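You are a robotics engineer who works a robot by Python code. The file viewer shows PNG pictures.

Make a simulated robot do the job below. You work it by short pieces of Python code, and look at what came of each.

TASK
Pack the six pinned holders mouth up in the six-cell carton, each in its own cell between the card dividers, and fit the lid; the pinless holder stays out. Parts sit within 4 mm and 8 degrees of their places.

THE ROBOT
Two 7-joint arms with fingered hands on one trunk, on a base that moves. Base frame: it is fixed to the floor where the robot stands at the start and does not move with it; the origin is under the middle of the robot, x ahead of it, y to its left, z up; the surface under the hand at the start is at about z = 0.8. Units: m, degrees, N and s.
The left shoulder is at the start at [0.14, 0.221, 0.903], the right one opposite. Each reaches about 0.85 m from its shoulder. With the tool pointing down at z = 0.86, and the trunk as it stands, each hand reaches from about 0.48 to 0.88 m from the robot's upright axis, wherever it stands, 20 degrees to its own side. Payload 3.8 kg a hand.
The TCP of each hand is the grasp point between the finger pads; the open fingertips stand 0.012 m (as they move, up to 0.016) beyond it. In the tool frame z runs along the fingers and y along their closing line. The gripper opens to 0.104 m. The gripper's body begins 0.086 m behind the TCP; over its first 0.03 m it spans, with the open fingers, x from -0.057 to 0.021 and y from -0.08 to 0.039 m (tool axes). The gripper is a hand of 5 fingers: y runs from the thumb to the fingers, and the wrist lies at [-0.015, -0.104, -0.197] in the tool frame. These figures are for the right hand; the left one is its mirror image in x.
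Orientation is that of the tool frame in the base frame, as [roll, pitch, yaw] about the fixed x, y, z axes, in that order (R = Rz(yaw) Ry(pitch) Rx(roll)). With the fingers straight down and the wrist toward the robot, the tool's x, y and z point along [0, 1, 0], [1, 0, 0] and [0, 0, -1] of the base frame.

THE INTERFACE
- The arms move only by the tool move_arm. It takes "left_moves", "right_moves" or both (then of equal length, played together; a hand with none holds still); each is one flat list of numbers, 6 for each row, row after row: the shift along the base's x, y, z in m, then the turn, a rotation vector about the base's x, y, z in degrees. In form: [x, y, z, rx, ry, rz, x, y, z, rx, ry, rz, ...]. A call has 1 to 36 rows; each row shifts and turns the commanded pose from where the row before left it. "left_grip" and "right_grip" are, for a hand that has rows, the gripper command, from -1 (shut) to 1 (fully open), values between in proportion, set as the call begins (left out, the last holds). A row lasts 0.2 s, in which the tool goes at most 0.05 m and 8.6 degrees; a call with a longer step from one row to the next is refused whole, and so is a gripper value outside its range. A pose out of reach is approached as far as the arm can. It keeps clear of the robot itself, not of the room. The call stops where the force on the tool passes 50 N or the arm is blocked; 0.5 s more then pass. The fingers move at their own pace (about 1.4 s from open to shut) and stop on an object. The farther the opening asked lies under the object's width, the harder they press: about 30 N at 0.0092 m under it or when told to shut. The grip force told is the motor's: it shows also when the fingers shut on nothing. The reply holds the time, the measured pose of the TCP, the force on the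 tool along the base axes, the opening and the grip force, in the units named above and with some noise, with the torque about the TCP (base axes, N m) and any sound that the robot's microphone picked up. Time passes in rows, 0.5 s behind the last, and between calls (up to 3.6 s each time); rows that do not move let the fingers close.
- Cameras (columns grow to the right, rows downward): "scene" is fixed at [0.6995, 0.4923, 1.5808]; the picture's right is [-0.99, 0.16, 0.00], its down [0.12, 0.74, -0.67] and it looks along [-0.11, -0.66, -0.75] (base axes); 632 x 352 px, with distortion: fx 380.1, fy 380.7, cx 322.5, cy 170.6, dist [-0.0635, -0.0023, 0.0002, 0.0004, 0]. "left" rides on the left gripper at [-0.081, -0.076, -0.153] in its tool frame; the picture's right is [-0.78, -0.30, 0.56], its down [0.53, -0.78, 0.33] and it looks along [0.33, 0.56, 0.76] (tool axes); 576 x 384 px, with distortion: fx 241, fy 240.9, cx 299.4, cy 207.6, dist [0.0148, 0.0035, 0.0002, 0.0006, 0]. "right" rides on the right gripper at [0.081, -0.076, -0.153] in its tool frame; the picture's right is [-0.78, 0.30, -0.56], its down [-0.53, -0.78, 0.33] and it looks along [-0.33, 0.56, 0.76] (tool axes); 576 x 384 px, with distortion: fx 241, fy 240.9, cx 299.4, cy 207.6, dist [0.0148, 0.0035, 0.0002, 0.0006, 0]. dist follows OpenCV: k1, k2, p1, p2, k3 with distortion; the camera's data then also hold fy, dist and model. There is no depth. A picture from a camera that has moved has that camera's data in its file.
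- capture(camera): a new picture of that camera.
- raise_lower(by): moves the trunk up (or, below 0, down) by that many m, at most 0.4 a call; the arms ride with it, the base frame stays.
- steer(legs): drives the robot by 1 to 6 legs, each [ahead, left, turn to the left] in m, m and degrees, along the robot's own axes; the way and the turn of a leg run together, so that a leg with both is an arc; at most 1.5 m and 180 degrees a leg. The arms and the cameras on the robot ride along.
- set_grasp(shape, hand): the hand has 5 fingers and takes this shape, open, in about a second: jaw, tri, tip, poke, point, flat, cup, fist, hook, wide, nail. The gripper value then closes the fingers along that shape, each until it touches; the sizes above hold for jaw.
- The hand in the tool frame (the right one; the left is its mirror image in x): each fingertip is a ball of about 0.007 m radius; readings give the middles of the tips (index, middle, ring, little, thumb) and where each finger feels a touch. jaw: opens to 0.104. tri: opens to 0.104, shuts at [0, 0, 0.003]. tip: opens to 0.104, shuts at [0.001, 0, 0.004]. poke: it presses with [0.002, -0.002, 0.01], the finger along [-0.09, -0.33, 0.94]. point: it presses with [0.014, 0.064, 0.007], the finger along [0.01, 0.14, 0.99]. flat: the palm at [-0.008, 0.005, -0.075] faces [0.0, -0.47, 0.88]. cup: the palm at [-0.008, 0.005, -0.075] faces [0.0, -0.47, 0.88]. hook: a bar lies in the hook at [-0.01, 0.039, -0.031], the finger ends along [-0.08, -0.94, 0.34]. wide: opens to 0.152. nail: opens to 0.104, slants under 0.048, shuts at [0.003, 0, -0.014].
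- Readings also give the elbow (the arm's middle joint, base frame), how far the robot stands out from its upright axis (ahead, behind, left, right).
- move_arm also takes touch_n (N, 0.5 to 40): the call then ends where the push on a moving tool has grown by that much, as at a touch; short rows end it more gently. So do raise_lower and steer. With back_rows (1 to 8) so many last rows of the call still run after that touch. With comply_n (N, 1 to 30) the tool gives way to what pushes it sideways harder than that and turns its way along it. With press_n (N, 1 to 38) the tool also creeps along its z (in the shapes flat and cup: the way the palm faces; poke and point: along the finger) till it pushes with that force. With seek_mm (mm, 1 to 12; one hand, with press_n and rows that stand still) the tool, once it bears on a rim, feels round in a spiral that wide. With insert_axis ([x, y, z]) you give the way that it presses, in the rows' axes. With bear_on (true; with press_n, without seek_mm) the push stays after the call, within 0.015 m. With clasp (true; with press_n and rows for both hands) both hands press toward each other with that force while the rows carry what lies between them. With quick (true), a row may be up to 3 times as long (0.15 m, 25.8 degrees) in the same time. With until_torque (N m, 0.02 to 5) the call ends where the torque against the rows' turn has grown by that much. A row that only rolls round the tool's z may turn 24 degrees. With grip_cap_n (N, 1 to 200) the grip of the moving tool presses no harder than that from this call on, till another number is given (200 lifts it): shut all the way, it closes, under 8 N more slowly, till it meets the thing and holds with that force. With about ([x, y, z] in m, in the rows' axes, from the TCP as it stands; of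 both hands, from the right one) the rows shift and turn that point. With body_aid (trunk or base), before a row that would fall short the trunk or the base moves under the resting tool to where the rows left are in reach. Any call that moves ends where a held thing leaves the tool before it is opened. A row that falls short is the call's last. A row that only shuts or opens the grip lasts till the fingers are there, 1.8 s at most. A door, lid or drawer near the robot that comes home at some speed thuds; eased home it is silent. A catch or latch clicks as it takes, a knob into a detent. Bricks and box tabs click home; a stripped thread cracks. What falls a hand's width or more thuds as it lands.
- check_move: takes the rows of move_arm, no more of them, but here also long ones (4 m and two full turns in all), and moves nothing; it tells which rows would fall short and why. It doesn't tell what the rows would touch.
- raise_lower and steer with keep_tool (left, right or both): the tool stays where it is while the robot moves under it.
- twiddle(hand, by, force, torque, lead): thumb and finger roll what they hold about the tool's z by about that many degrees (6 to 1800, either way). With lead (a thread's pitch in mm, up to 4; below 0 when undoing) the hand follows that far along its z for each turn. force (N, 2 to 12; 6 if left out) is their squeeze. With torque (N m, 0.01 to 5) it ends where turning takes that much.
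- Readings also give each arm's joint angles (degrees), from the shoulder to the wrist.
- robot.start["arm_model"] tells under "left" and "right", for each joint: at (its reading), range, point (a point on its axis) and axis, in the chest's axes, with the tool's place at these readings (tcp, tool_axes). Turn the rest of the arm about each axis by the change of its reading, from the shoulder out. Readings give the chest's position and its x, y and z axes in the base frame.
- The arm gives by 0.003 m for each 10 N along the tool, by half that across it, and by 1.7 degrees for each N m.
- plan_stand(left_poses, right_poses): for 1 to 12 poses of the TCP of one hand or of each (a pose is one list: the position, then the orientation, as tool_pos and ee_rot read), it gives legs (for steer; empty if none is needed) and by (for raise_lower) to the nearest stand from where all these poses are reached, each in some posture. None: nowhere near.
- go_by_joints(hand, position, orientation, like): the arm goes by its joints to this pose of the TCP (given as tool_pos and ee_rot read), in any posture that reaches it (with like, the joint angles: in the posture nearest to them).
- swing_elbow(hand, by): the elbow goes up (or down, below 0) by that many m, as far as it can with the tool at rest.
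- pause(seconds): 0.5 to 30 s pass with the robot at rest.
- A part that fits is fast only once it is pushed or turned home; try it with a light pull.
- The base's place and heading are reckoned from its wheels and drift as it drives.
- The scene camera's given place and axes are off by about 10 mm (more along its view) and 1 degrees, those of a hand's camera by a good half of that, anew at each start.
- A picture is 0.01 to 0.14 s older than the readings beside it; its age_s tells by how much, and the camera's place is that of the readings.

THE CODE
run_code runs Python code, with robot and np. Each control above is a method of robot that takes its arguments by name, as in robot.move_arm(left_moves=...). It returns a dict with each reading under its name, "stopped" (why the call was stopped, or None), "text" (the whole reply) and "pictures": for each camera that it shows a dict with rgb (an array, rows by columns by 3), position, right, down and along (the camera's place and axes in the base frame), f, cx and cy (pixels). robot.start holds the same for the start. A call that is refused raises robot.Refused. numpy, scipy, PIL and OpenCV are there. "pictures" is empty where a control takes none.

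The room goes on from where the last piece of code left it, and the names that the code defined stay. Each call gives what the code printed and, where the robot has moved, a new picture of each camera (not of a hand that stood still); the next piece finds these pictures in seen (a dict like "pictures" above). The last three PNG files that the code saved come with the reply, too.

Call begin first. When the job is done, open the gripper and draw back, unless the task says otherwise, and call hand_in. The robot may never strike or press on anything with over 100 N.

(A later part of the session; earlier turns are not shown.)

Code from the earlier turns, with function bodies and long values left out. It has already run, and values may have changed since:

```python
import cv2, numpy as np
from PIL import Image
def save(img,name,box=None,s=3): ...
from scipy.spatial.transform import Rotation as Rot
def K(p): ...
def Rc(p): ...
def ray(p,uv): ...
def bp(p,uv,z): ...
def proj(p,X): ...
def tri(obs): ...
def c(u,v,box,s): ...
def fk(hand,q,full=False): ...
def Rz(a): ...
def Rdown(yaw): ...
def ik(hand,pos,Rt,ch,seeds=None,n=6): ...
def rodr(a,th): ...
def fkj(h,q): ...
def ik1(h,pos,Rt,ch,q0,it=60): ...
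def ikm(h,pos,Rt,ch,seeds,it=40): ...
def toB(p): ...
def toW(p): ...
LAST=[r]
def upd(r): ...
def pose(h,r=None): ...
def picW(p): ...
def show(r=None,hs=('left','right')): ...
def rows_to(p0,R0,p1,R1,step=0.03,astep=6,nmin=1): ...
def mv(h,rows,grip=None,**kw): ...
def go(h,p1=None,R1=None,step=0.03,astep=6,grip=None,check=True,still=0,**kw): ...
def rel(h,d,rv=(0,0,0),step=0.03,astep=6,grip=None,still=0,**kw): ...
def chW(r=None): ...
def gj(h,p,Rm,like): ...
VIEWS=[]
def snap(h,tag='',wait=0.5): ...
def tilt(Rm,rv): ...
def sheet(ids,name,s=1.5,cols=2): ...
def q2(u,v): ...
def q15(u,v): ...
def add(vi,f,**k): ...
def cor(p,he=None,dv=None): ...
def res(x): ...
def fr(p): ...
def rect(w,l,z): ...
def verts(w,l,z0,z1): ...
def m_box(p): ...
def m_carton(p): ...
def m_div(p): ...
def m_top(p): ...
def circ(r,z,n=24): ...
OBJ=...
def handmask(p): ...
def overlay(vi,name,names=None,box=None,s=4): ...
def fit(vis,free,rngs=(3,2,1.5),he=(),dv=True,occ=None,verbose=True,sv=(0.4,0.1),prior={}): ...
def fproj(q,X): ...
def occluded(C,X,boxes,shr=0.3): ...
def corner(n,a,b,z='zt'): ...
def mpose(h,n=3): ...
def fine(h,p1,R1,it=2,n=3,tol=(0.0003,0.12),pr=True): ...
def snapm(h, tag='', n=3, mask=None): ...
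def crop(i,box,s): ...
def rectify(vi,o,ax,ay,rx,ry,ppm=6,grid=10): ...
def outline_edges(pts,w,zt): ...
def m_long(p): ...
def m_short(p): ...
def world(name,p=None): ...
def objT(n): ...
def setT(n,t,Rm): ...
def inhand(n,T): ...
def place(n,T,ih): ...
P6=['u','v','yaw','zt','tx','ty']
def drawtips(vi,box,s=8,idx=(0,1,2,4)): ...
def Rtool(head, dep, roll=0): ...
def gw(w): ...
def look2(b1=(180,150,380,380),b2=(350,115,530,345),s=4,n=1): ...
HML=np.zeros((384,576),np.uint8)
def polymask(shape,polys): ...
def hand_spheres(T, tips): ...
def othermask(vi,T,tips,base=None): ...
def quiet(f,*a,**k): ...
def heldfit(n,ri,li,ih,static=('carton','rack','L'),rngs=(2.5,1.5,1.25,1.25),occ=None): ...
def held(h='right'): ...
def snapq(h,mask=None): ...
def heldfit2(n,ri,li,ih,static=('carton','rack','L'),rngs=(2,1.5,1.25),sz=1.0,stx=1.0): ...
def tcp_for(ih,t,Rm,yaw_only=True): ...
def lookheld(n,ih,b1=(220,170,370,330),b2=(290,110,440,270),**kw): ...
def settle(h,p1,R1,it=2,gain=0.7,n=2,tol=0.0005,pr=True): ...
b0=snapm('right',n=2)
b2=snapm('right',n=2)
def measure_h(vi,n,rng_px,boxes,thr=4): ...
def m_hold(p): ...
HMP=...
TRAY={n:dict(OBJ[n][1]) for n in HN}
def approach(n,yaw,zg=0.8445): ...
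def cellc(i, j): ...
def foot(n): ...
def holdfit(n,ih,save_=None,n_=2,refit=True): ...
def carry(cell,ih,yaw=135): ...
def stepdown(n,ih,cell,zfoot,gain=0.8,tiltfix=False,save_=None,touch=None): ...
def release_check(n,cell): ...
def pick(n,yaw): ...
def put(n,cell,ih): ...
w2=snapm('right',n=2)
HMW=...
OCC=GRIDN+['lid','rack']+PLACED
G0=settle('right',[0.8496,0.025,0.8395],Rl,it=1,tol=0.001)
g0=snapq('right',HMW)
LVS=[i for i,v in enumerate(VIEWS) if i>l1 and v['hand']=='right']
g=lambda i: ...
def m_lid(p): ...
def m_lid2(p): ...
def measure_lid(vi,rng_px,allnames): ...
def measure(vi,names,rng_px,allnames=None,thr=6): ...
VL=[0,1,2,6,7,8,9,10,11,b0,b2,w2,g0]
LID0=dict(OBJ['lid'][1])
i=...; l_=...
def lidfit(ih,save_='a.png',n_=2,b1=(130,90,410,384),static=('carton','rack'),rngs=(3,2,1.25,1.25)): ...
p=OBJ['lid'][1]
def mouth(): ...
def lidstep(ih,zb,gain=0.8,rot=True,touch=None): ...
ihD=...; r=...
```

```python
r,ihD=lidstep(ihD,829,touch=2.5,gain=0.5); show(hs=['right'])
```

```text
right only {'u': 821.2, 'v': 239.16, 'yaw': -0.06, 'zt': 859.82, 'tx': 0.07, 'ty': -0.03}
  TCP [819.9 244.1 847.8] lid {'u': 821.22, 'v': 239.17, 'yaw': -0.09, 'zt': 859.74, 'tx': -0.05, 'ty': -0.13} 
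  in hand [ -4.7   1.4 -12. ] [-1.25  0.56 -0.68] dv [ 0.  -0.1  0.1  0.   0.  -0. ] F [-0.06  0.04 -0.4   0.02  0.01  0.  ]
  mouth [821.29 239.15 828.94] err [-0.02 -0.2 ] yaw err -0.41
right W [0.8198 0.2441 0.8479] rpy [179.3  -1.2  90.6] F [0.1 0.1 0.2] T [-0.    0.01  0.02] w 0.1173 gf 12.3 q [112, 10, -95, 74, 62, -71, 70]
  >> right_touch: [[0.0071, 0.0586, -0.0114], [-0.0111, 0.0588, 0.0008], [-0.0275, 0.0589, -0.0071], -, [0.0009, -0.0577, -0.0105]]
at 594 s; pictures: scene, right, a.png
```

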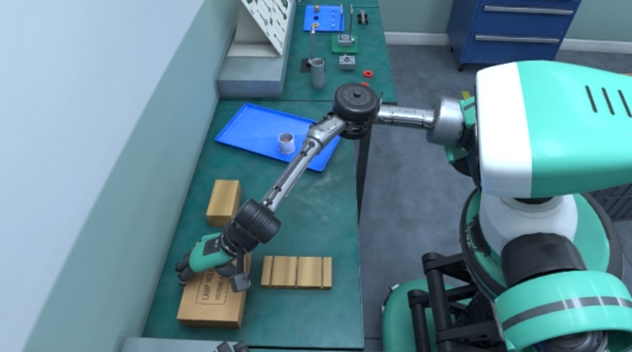

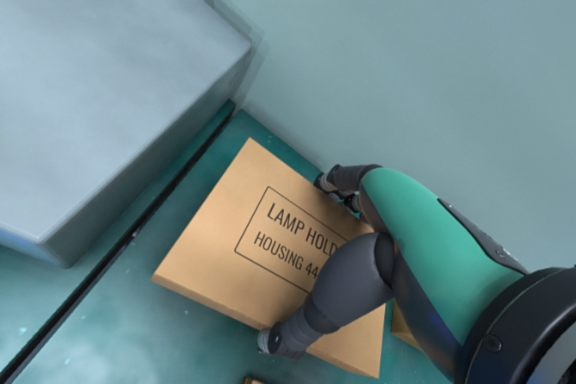

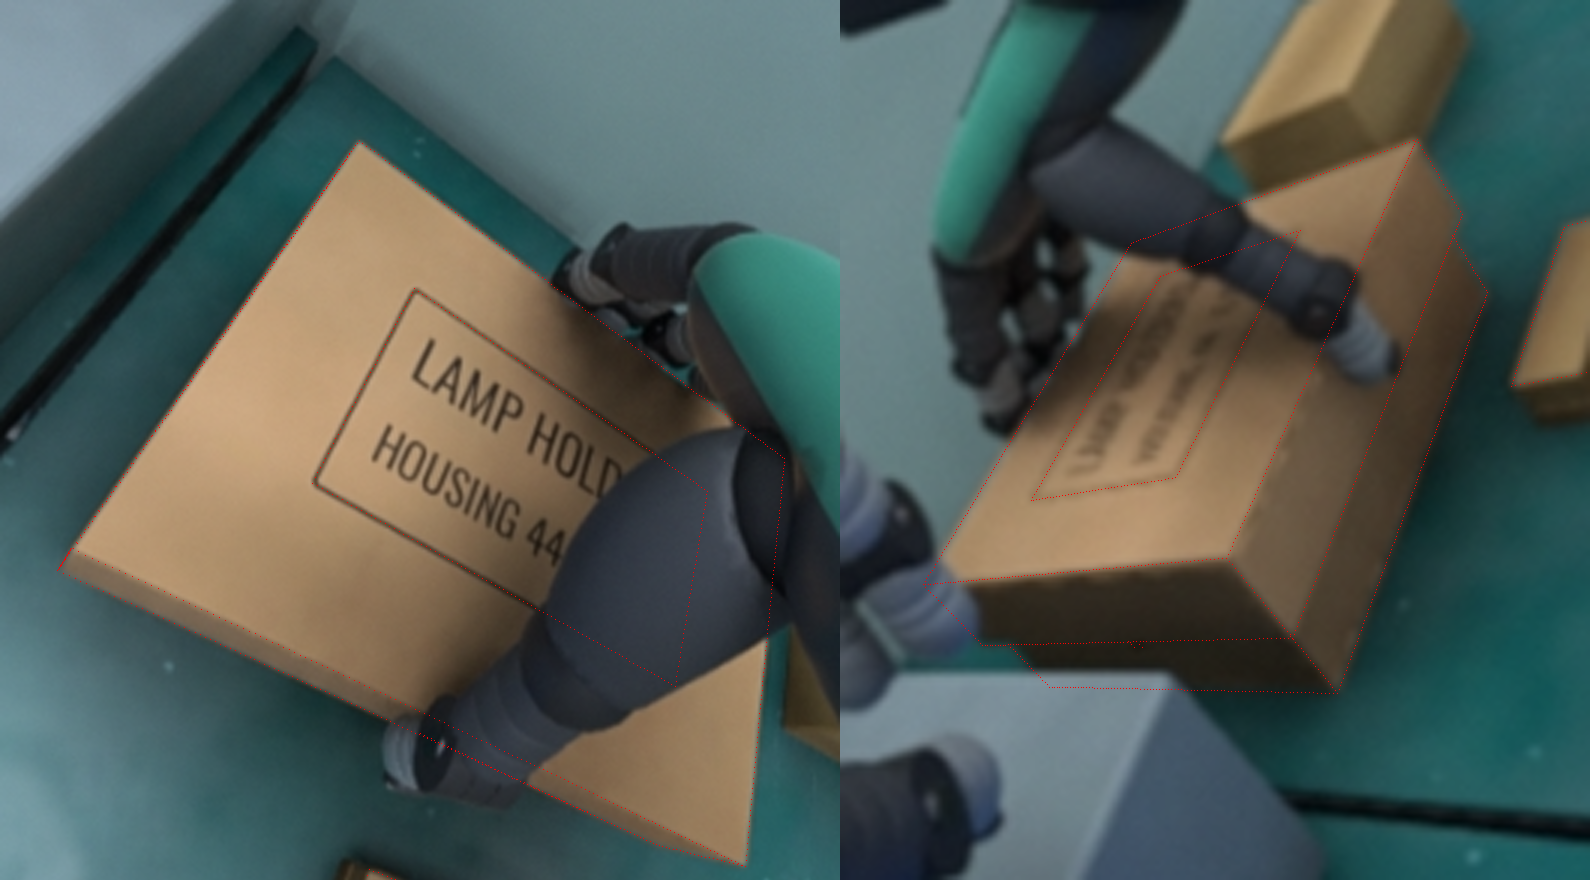

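```python
r=rel('right',[0,0,-0.014],step=0.001,touch_n=4); show(hs=['right'])
ihD,a,l=lidfit(ihD); print(mouth())
```

```text
right W [0.8207 0.2433 0.8381] rpy [179.3  -1.2  90.6] F [-0.9  0.5  2. ] T [ 0.01 -0.03 -0.01] w 0.1174 gf 12.3 q [111, 10, -96, 74, 61, -70, 71]
STOPPED stopped in row 14 (right hand): the force on the tool changed by as much as was asked; the commanded pose now lies on the row's line, as far along as the tool got
  >> right_touch: [[0.006, 0.059, -0.011], [-0.0108, 0.0593, 0.0006], [-0.0269, 0.06, -0.0069], -, [0.0011, -0.058, -0.0098]]
Traceback (most recent call last):
  File "code70", line 6, in lidfit
    quiet(fit,[a],{s_:[] for s_ in static},rngs=(2,1.25),occ=OCC,sv=(0.6,0.12))
    ~~~~~^^^^^^^^^^^^^^^^^^^^^^^^^^^^^^^^^^^^^^^^^^^^^^^^^^^^^^^^^^^^^^^^^^^^^^
  File "code39", line 27, in quiet
    with contextlib.redirect_stdout(io.StringIO()): return f(*a,**k)
                                                           ~^^^^^^^^
  File "code20", line 115, in fit
    s=least_squares(res,x0,diff_step=None,max_nfev=8)
  File "code20", line 111, in res
    o=np.concatenate(o); res.n=len(o)
ValueError: need at least one array to concatenate
at 598 s; pictures: scene, right
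```

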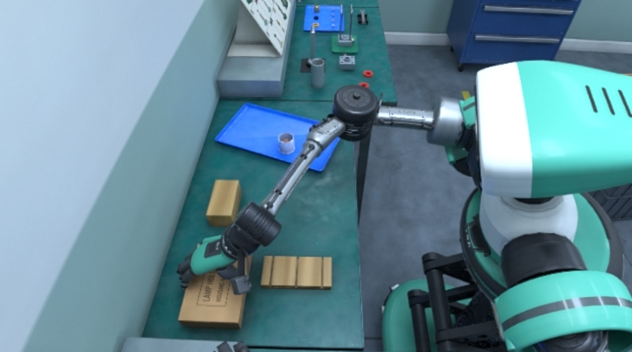

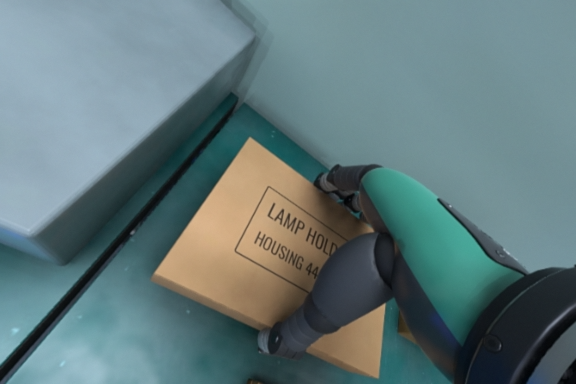

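```python
r=rel('right',[0,0,0],grip=0.8,still=2); show(hs=['right'])
rel('right',[0,0,0.06],step=0.01)
go('right',[0.76,0.15,0.92],Rdown(105))
upd(robot.set_grasp(shape='poke',hand='right')); print(LAST[0]['right_fingertips'])
def lidcheck():
    vs=[]
    for p_,R_ in [([0.78,0.15,0.91],Rdown(110)),([0.77,0.10,0.91],Rdown(135)),([0.70,0.15,0.90],tilt(Rdown(100),[0,-20,0]))]:
        go('right',p_,R_); vs.append(snapm('right',mask=HMP,n=2))
    OBJ['lid'][1].update(u=821.3,v=238.9,zt=849.5,yaw=-0.3,tx=0,ty=0)
    quiet(fit,vs,{'rack':[],'lid':P6},rngs=(3,2),occ=OCC)
    fit(vs,{'rack':[],'lid':P6,'carton':['u','v','yaw']},rngs=(2,1.25,1.25),occ=OCC,verbose=False)
    Image.fromarray(np.hstack([overlay(vs[1],None,names=OCC,box=(150,70,370,300),s=4),overlay(vs[2],None,names=OCC,box=(100,70,320,300),s=4)])).save('a.png')
lidcheck()
```

```text
right W [0.8208 0.2435 0.8374] rpy [179.3  -1.2  90.6] F [-0.1 -0.  -0.7] T [-0.02  0.03 -0.03] w 0.1368 gf 0.0 q [111, 10, -96, 74, 61, -70, 71]
[[0.0023, 0.0064, 0.0046], [-0.0084, -0.003, -0.0424], [-0.0251, -0.0067, -0.0526], [-0.0387, -0.0091, -0.0539], [0.011, 0.0003, -0.038]]
lid {'u': 821.7, 'v': 238.6, 'yaw': -0.16, 'w': 116.74, 'l': 169.42, 'zt': 849.74, 'h': 30.8, 'tx': -0.1, 'ty': -0.05, 'fx0': -28.09, 'fx1': 28.78, 'fy0': -53.59, 'fy1': 53.34}
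carton {'u': 821.38, 'v': 238.17, 'yaw': -0.48, 'w': 108.32, 'l': 160.67, 't': 3.07, 'zt': 835.53, 'zb': 800.21, 'zf': 802.35}
at 612 s; pictures: scene, right, a.png
```

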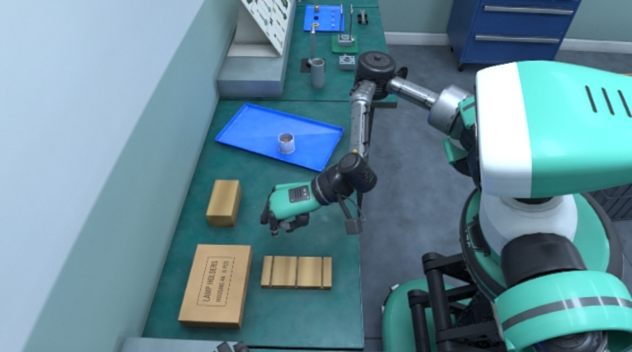

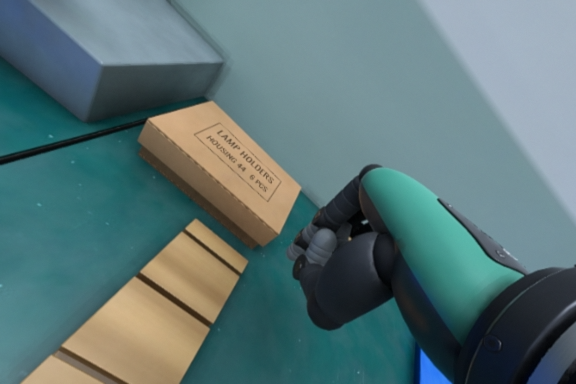

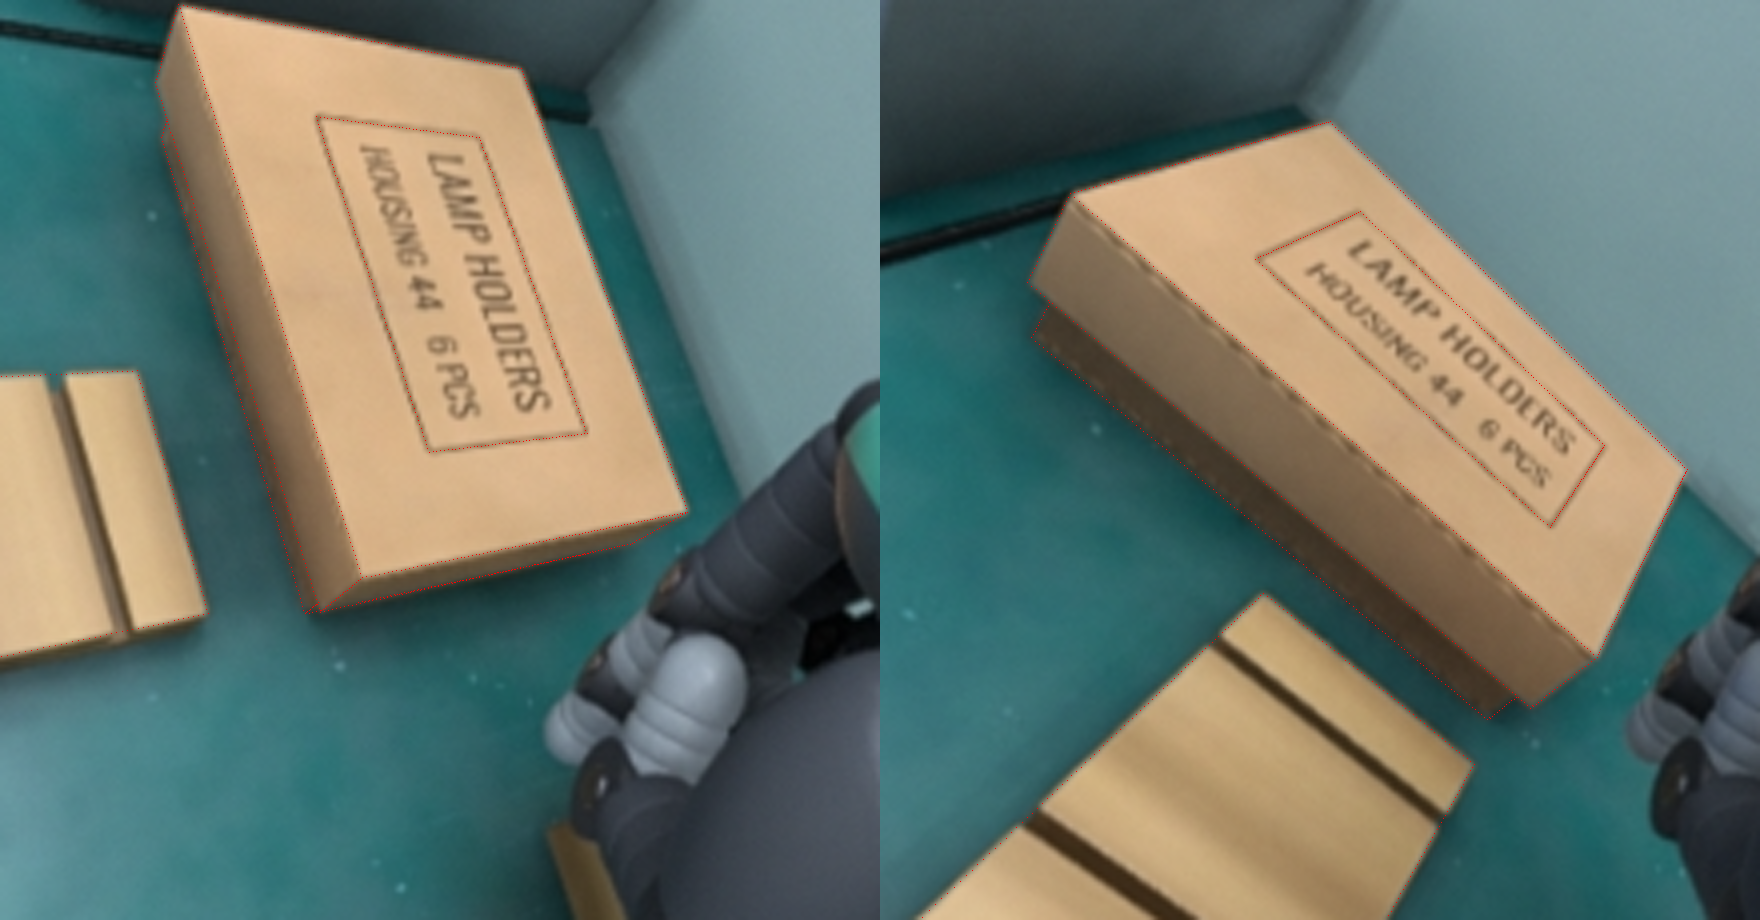

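```python
go('right',[0.76,0.20,0.91],Rdown(95)); go('right',[0.817,0.237,0.90],Rdown(95),still=1); go('right',[0.817,0.237,0.868],Rdown(95),step=0.008,still=2); show(hs=['right'])
r=rel('right',[0,0,-0.012],step=0.001,touch_n=2); show(hs=['right'])
r=rel('right',[0,0,-0.007],step=0.0007,touch_n=11); show(hs=['right'])
print(mpose('right',2)[0],mpose.F)
r=rel('right',[0,0,0.008],step=0.002); r=rel('right',[0,0,0.04],step=0.01); show(hs=['right'])
lidcheck()
```

```text
right W [0.8152 0.2384 0.8673] rpy [180.    0.   94.9] F [-0.9  0.6 -0.2] T [-0.03  0.02 -0.03] w 0.0 gf 0.1 q [108, 12, -87, 76, 59, -75, 62]
right W [0.8169 0.2384 0.8609] rpy [180.    0.   94.9] F [0.6 0.7 0.5] T [-0.01 -0.    0.04] w 0.0 gf 0.1 q [108, 12, -87, 76, 58, -74, 62]
STOPPED stopped in row 10 (right hand): the force on the tool changed by as much as was asked; the commanded pose now lies on the row's line, as far along as the tool got
  >> right_touch: [[0.0053, 0.0039, 0.0116], -, -, -, -]
right W [0.8175 0.2368 0.8606] rpy [179.3  -0.2  94.9] F [ 2.3 -0.7 10.7] T [ 0.07 -0.07 -0.02] w 0.0 gf 0.1 q [107, 12, -87, 76, 58, -74, 63]
  >> right_touch: [[0.0045, 0.0023, 0.0104], -, -, -, -]
[0.818  0.2373 0.8592] [ 3.2577 -0.5658  8.05    0.0621  0.0217 -0.025 ]
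right W [0.8157 0.2378 0.9021] rpy [179.9   0.   95.1] F [-0.6 -0.3  0. ] T [-0.    0.02 -0.01] w 0.0 gf 0.2 q [110, 12, -84, 75, 60, -78, 60]
lid {'u': 819.4, 'v': 238.98, 'yaw': -0.59, 'w': 116.74, 'l': 169.42, 'zt': 849.41, 'h': 30.8, 'tx': -0.14, 'ty': 0.21, 'fx0': -28.09, 'fx1': 28.78, 'fy0': -53.59, 'fy1': 53.34}
carton {'u': 821.06, 'v': 238.64, 'yaw': -0.51, 'w': 108.32, 'l': 160.67, 't': 3.07, 'zt': 835.53, 'zb': 800.21, 'zf': 802.35}
at 633 s; pictures: scene, right, a.png
```

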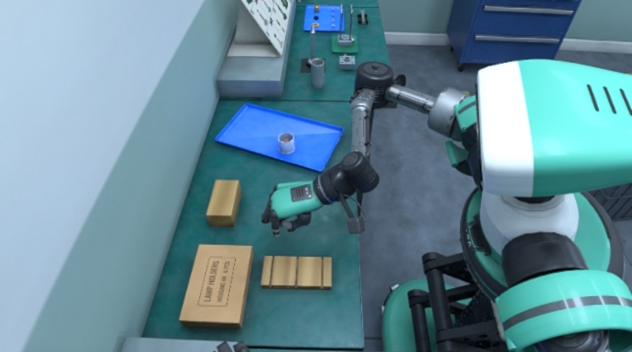

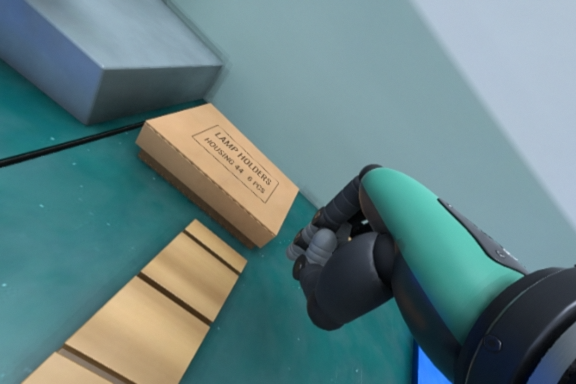

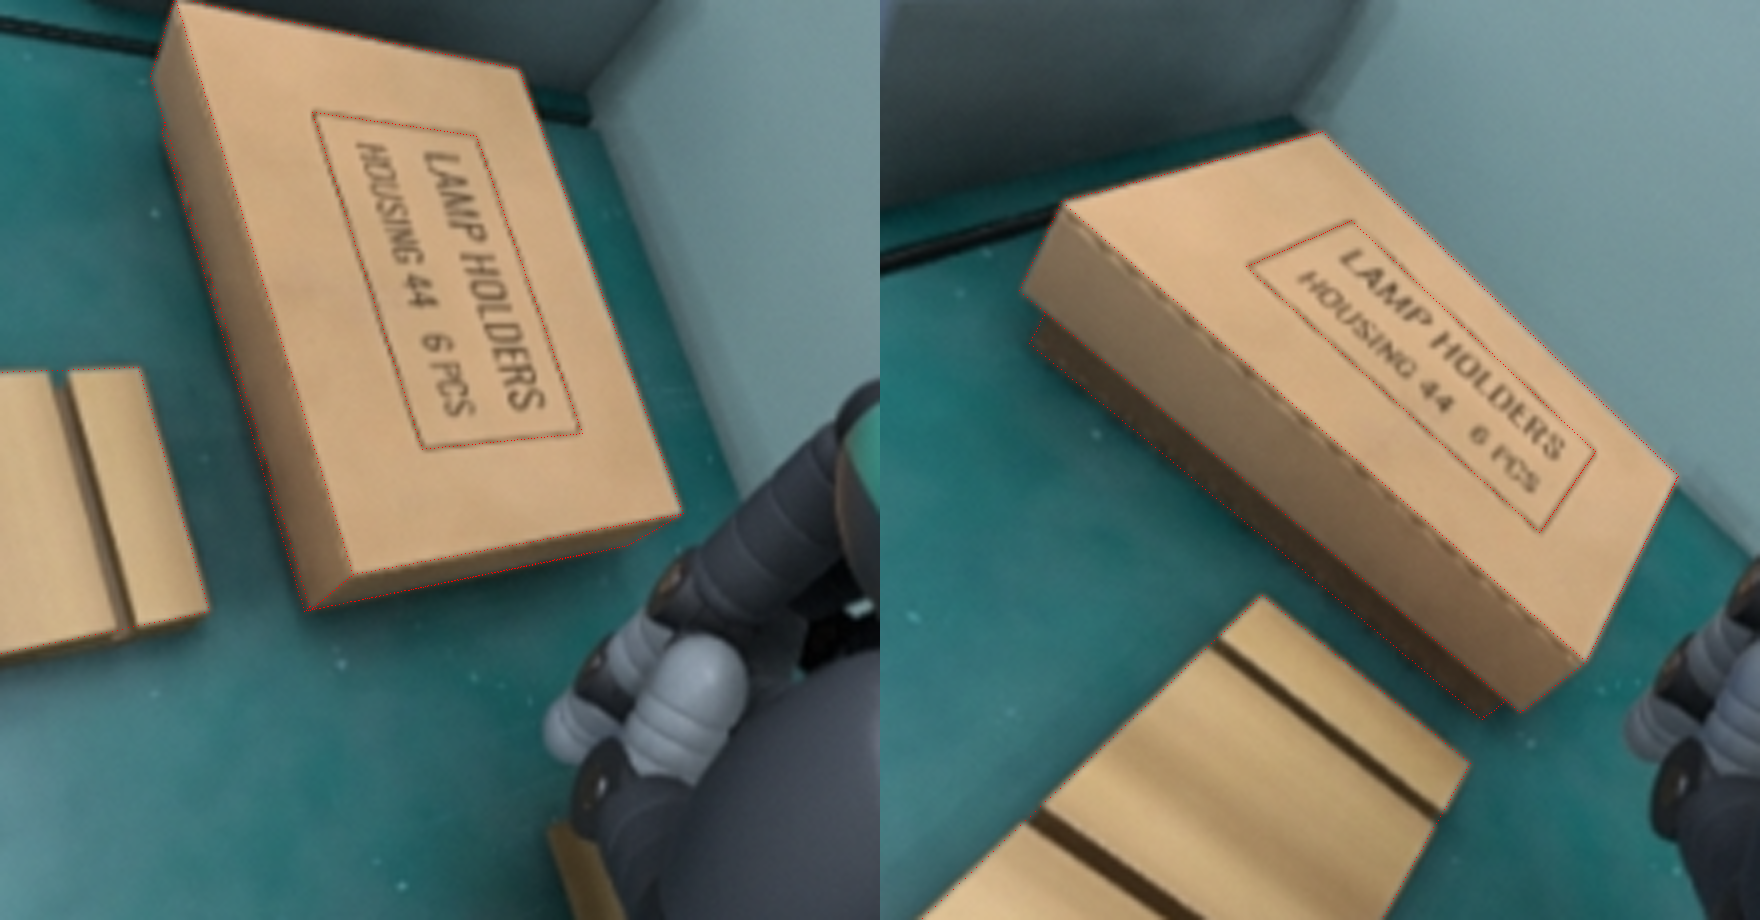

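```python
go('right',[0.72,0.0,0.97],Rdown(105)); go('right',[0.77,-0.24,0.94],Rdown(120)); a=snapm('right',mask=HMP,n=2)
print('before',{k:round(float(TRAY['HX'][k]),1) for k in ('u','v','zt')}); fit([a],{'HX':['u','v']},rngs=(2.5,1.5),dv=False,occ=['HX'],verbose=False)
save(VIEWS[a]['rgb'],'a.png',(0,100,400,384),3)
go('right',[0.68,-0.12,1.04],Rdown(95))
upd(robot.set_grasp(shape='jaw',hand='right')); rel('right',[0,0,0],grip=1,grip_cap_n=200)
go('left',[0.66,0.47,1.06],Rtool(-30,70)); rel('left',[0,0,0],grip=1); upd(robot.pause(seconds=2)); show()
f=snapq('scene'); s0=robot.start['pictures']['scene']['rgb']
Image.fromarray(np.hstack([cv2.resize(s0[:,130:420],None,fx=2.5,fy=2.5,interpolation=cv2.INTER_CUBIC),cv2.resize(VIEWS[f]['rgb'][:,130:420],None,fx=2.5,fy=2.5,interpolation=cv2.INTER_CUBIC)])).save('b.png')
```

```text
before {'u': 714.1, 'v': -197.6, 'zt': 848.0}
HX {'u': 716.3, 'v': -197.13, 'yaw': 0.0, 'r': 21.76, 'zt': 848.0, 't': 1.9, 'rf': 23.17, 'h': 41.1, 'tx': 0.0, 'ty': 0.0}
left W [0.6609 0.471  1.0609] rpy [160.1   0.   59.9] F [ 0.4 -0.8 -0.6] T [ 0.01 -0.04  0.  ] w 0.1014 gf 0.1 q [88, 92, -40, 120, 105, -60, 3]
right W [ 0.6779 -0.1207  1.0408] rpy [179.9   0.3  94.9] F [-0.2 -0.6 -0.2] T [-0.    0.02  0.  ] w 0.0976 gf 0.0 q [115, 75, -64, 111, 85, -89, 31]
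at 647 s; pictures: scene, right, left, a.png, b.png
```

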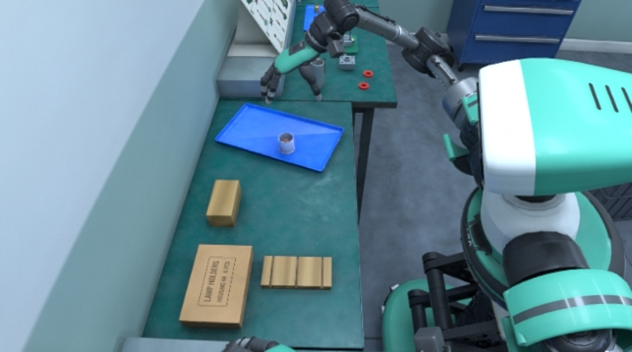

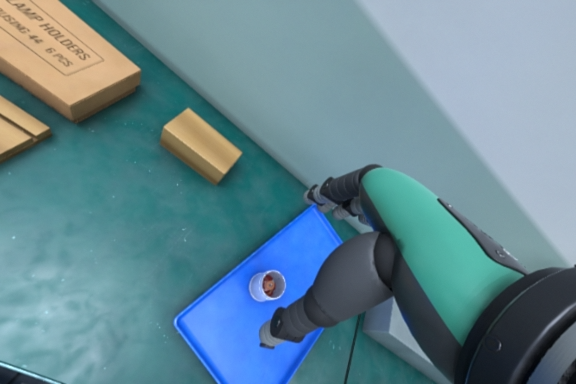

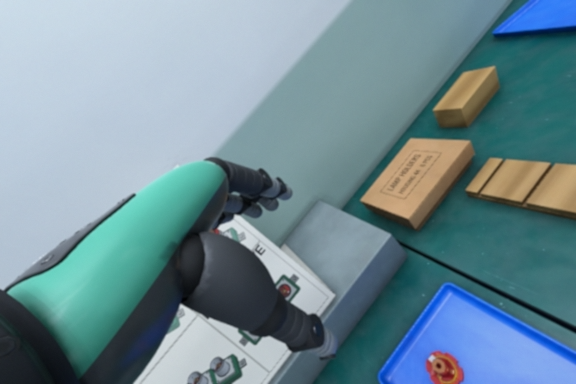

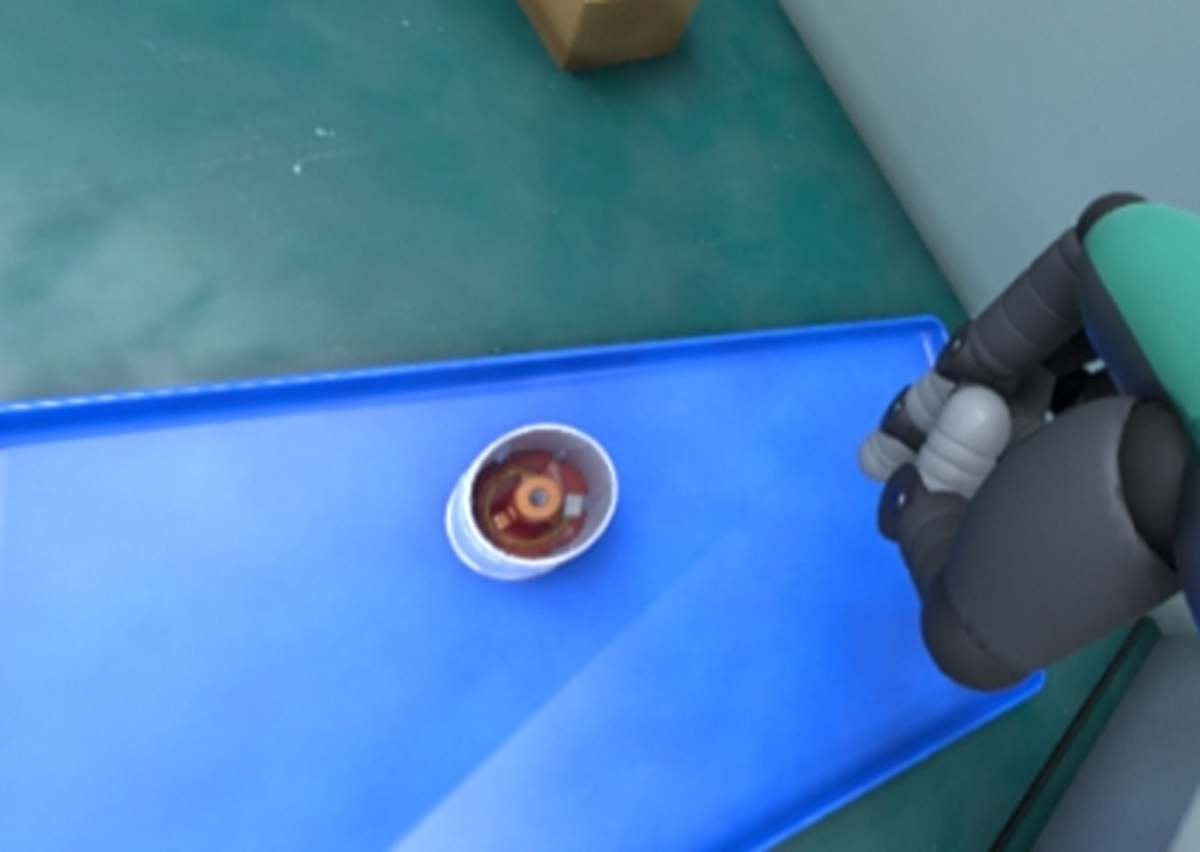

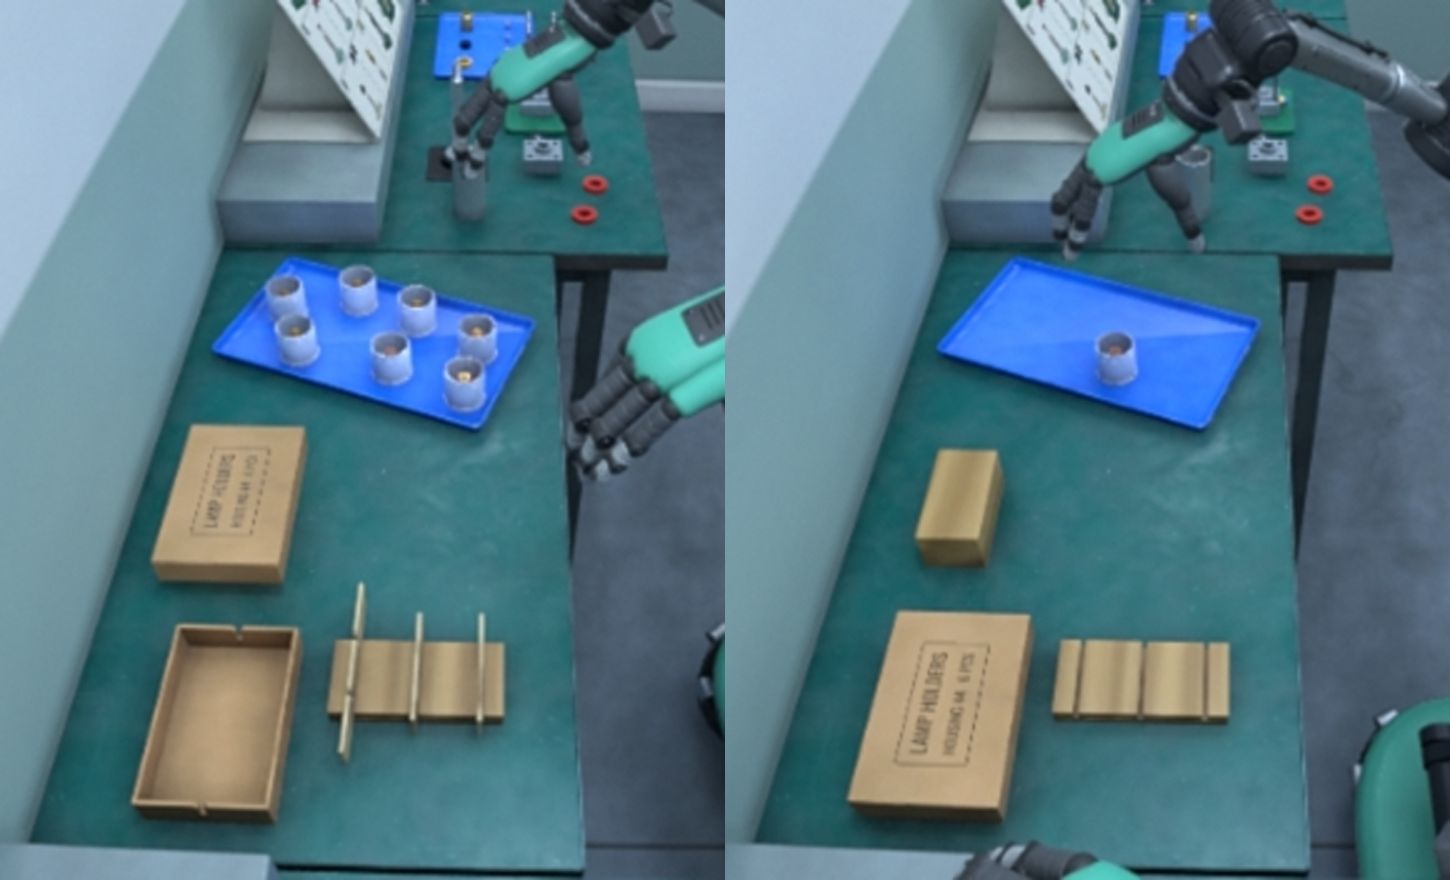

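Request:
hand_in()

```text
Handed in.
```

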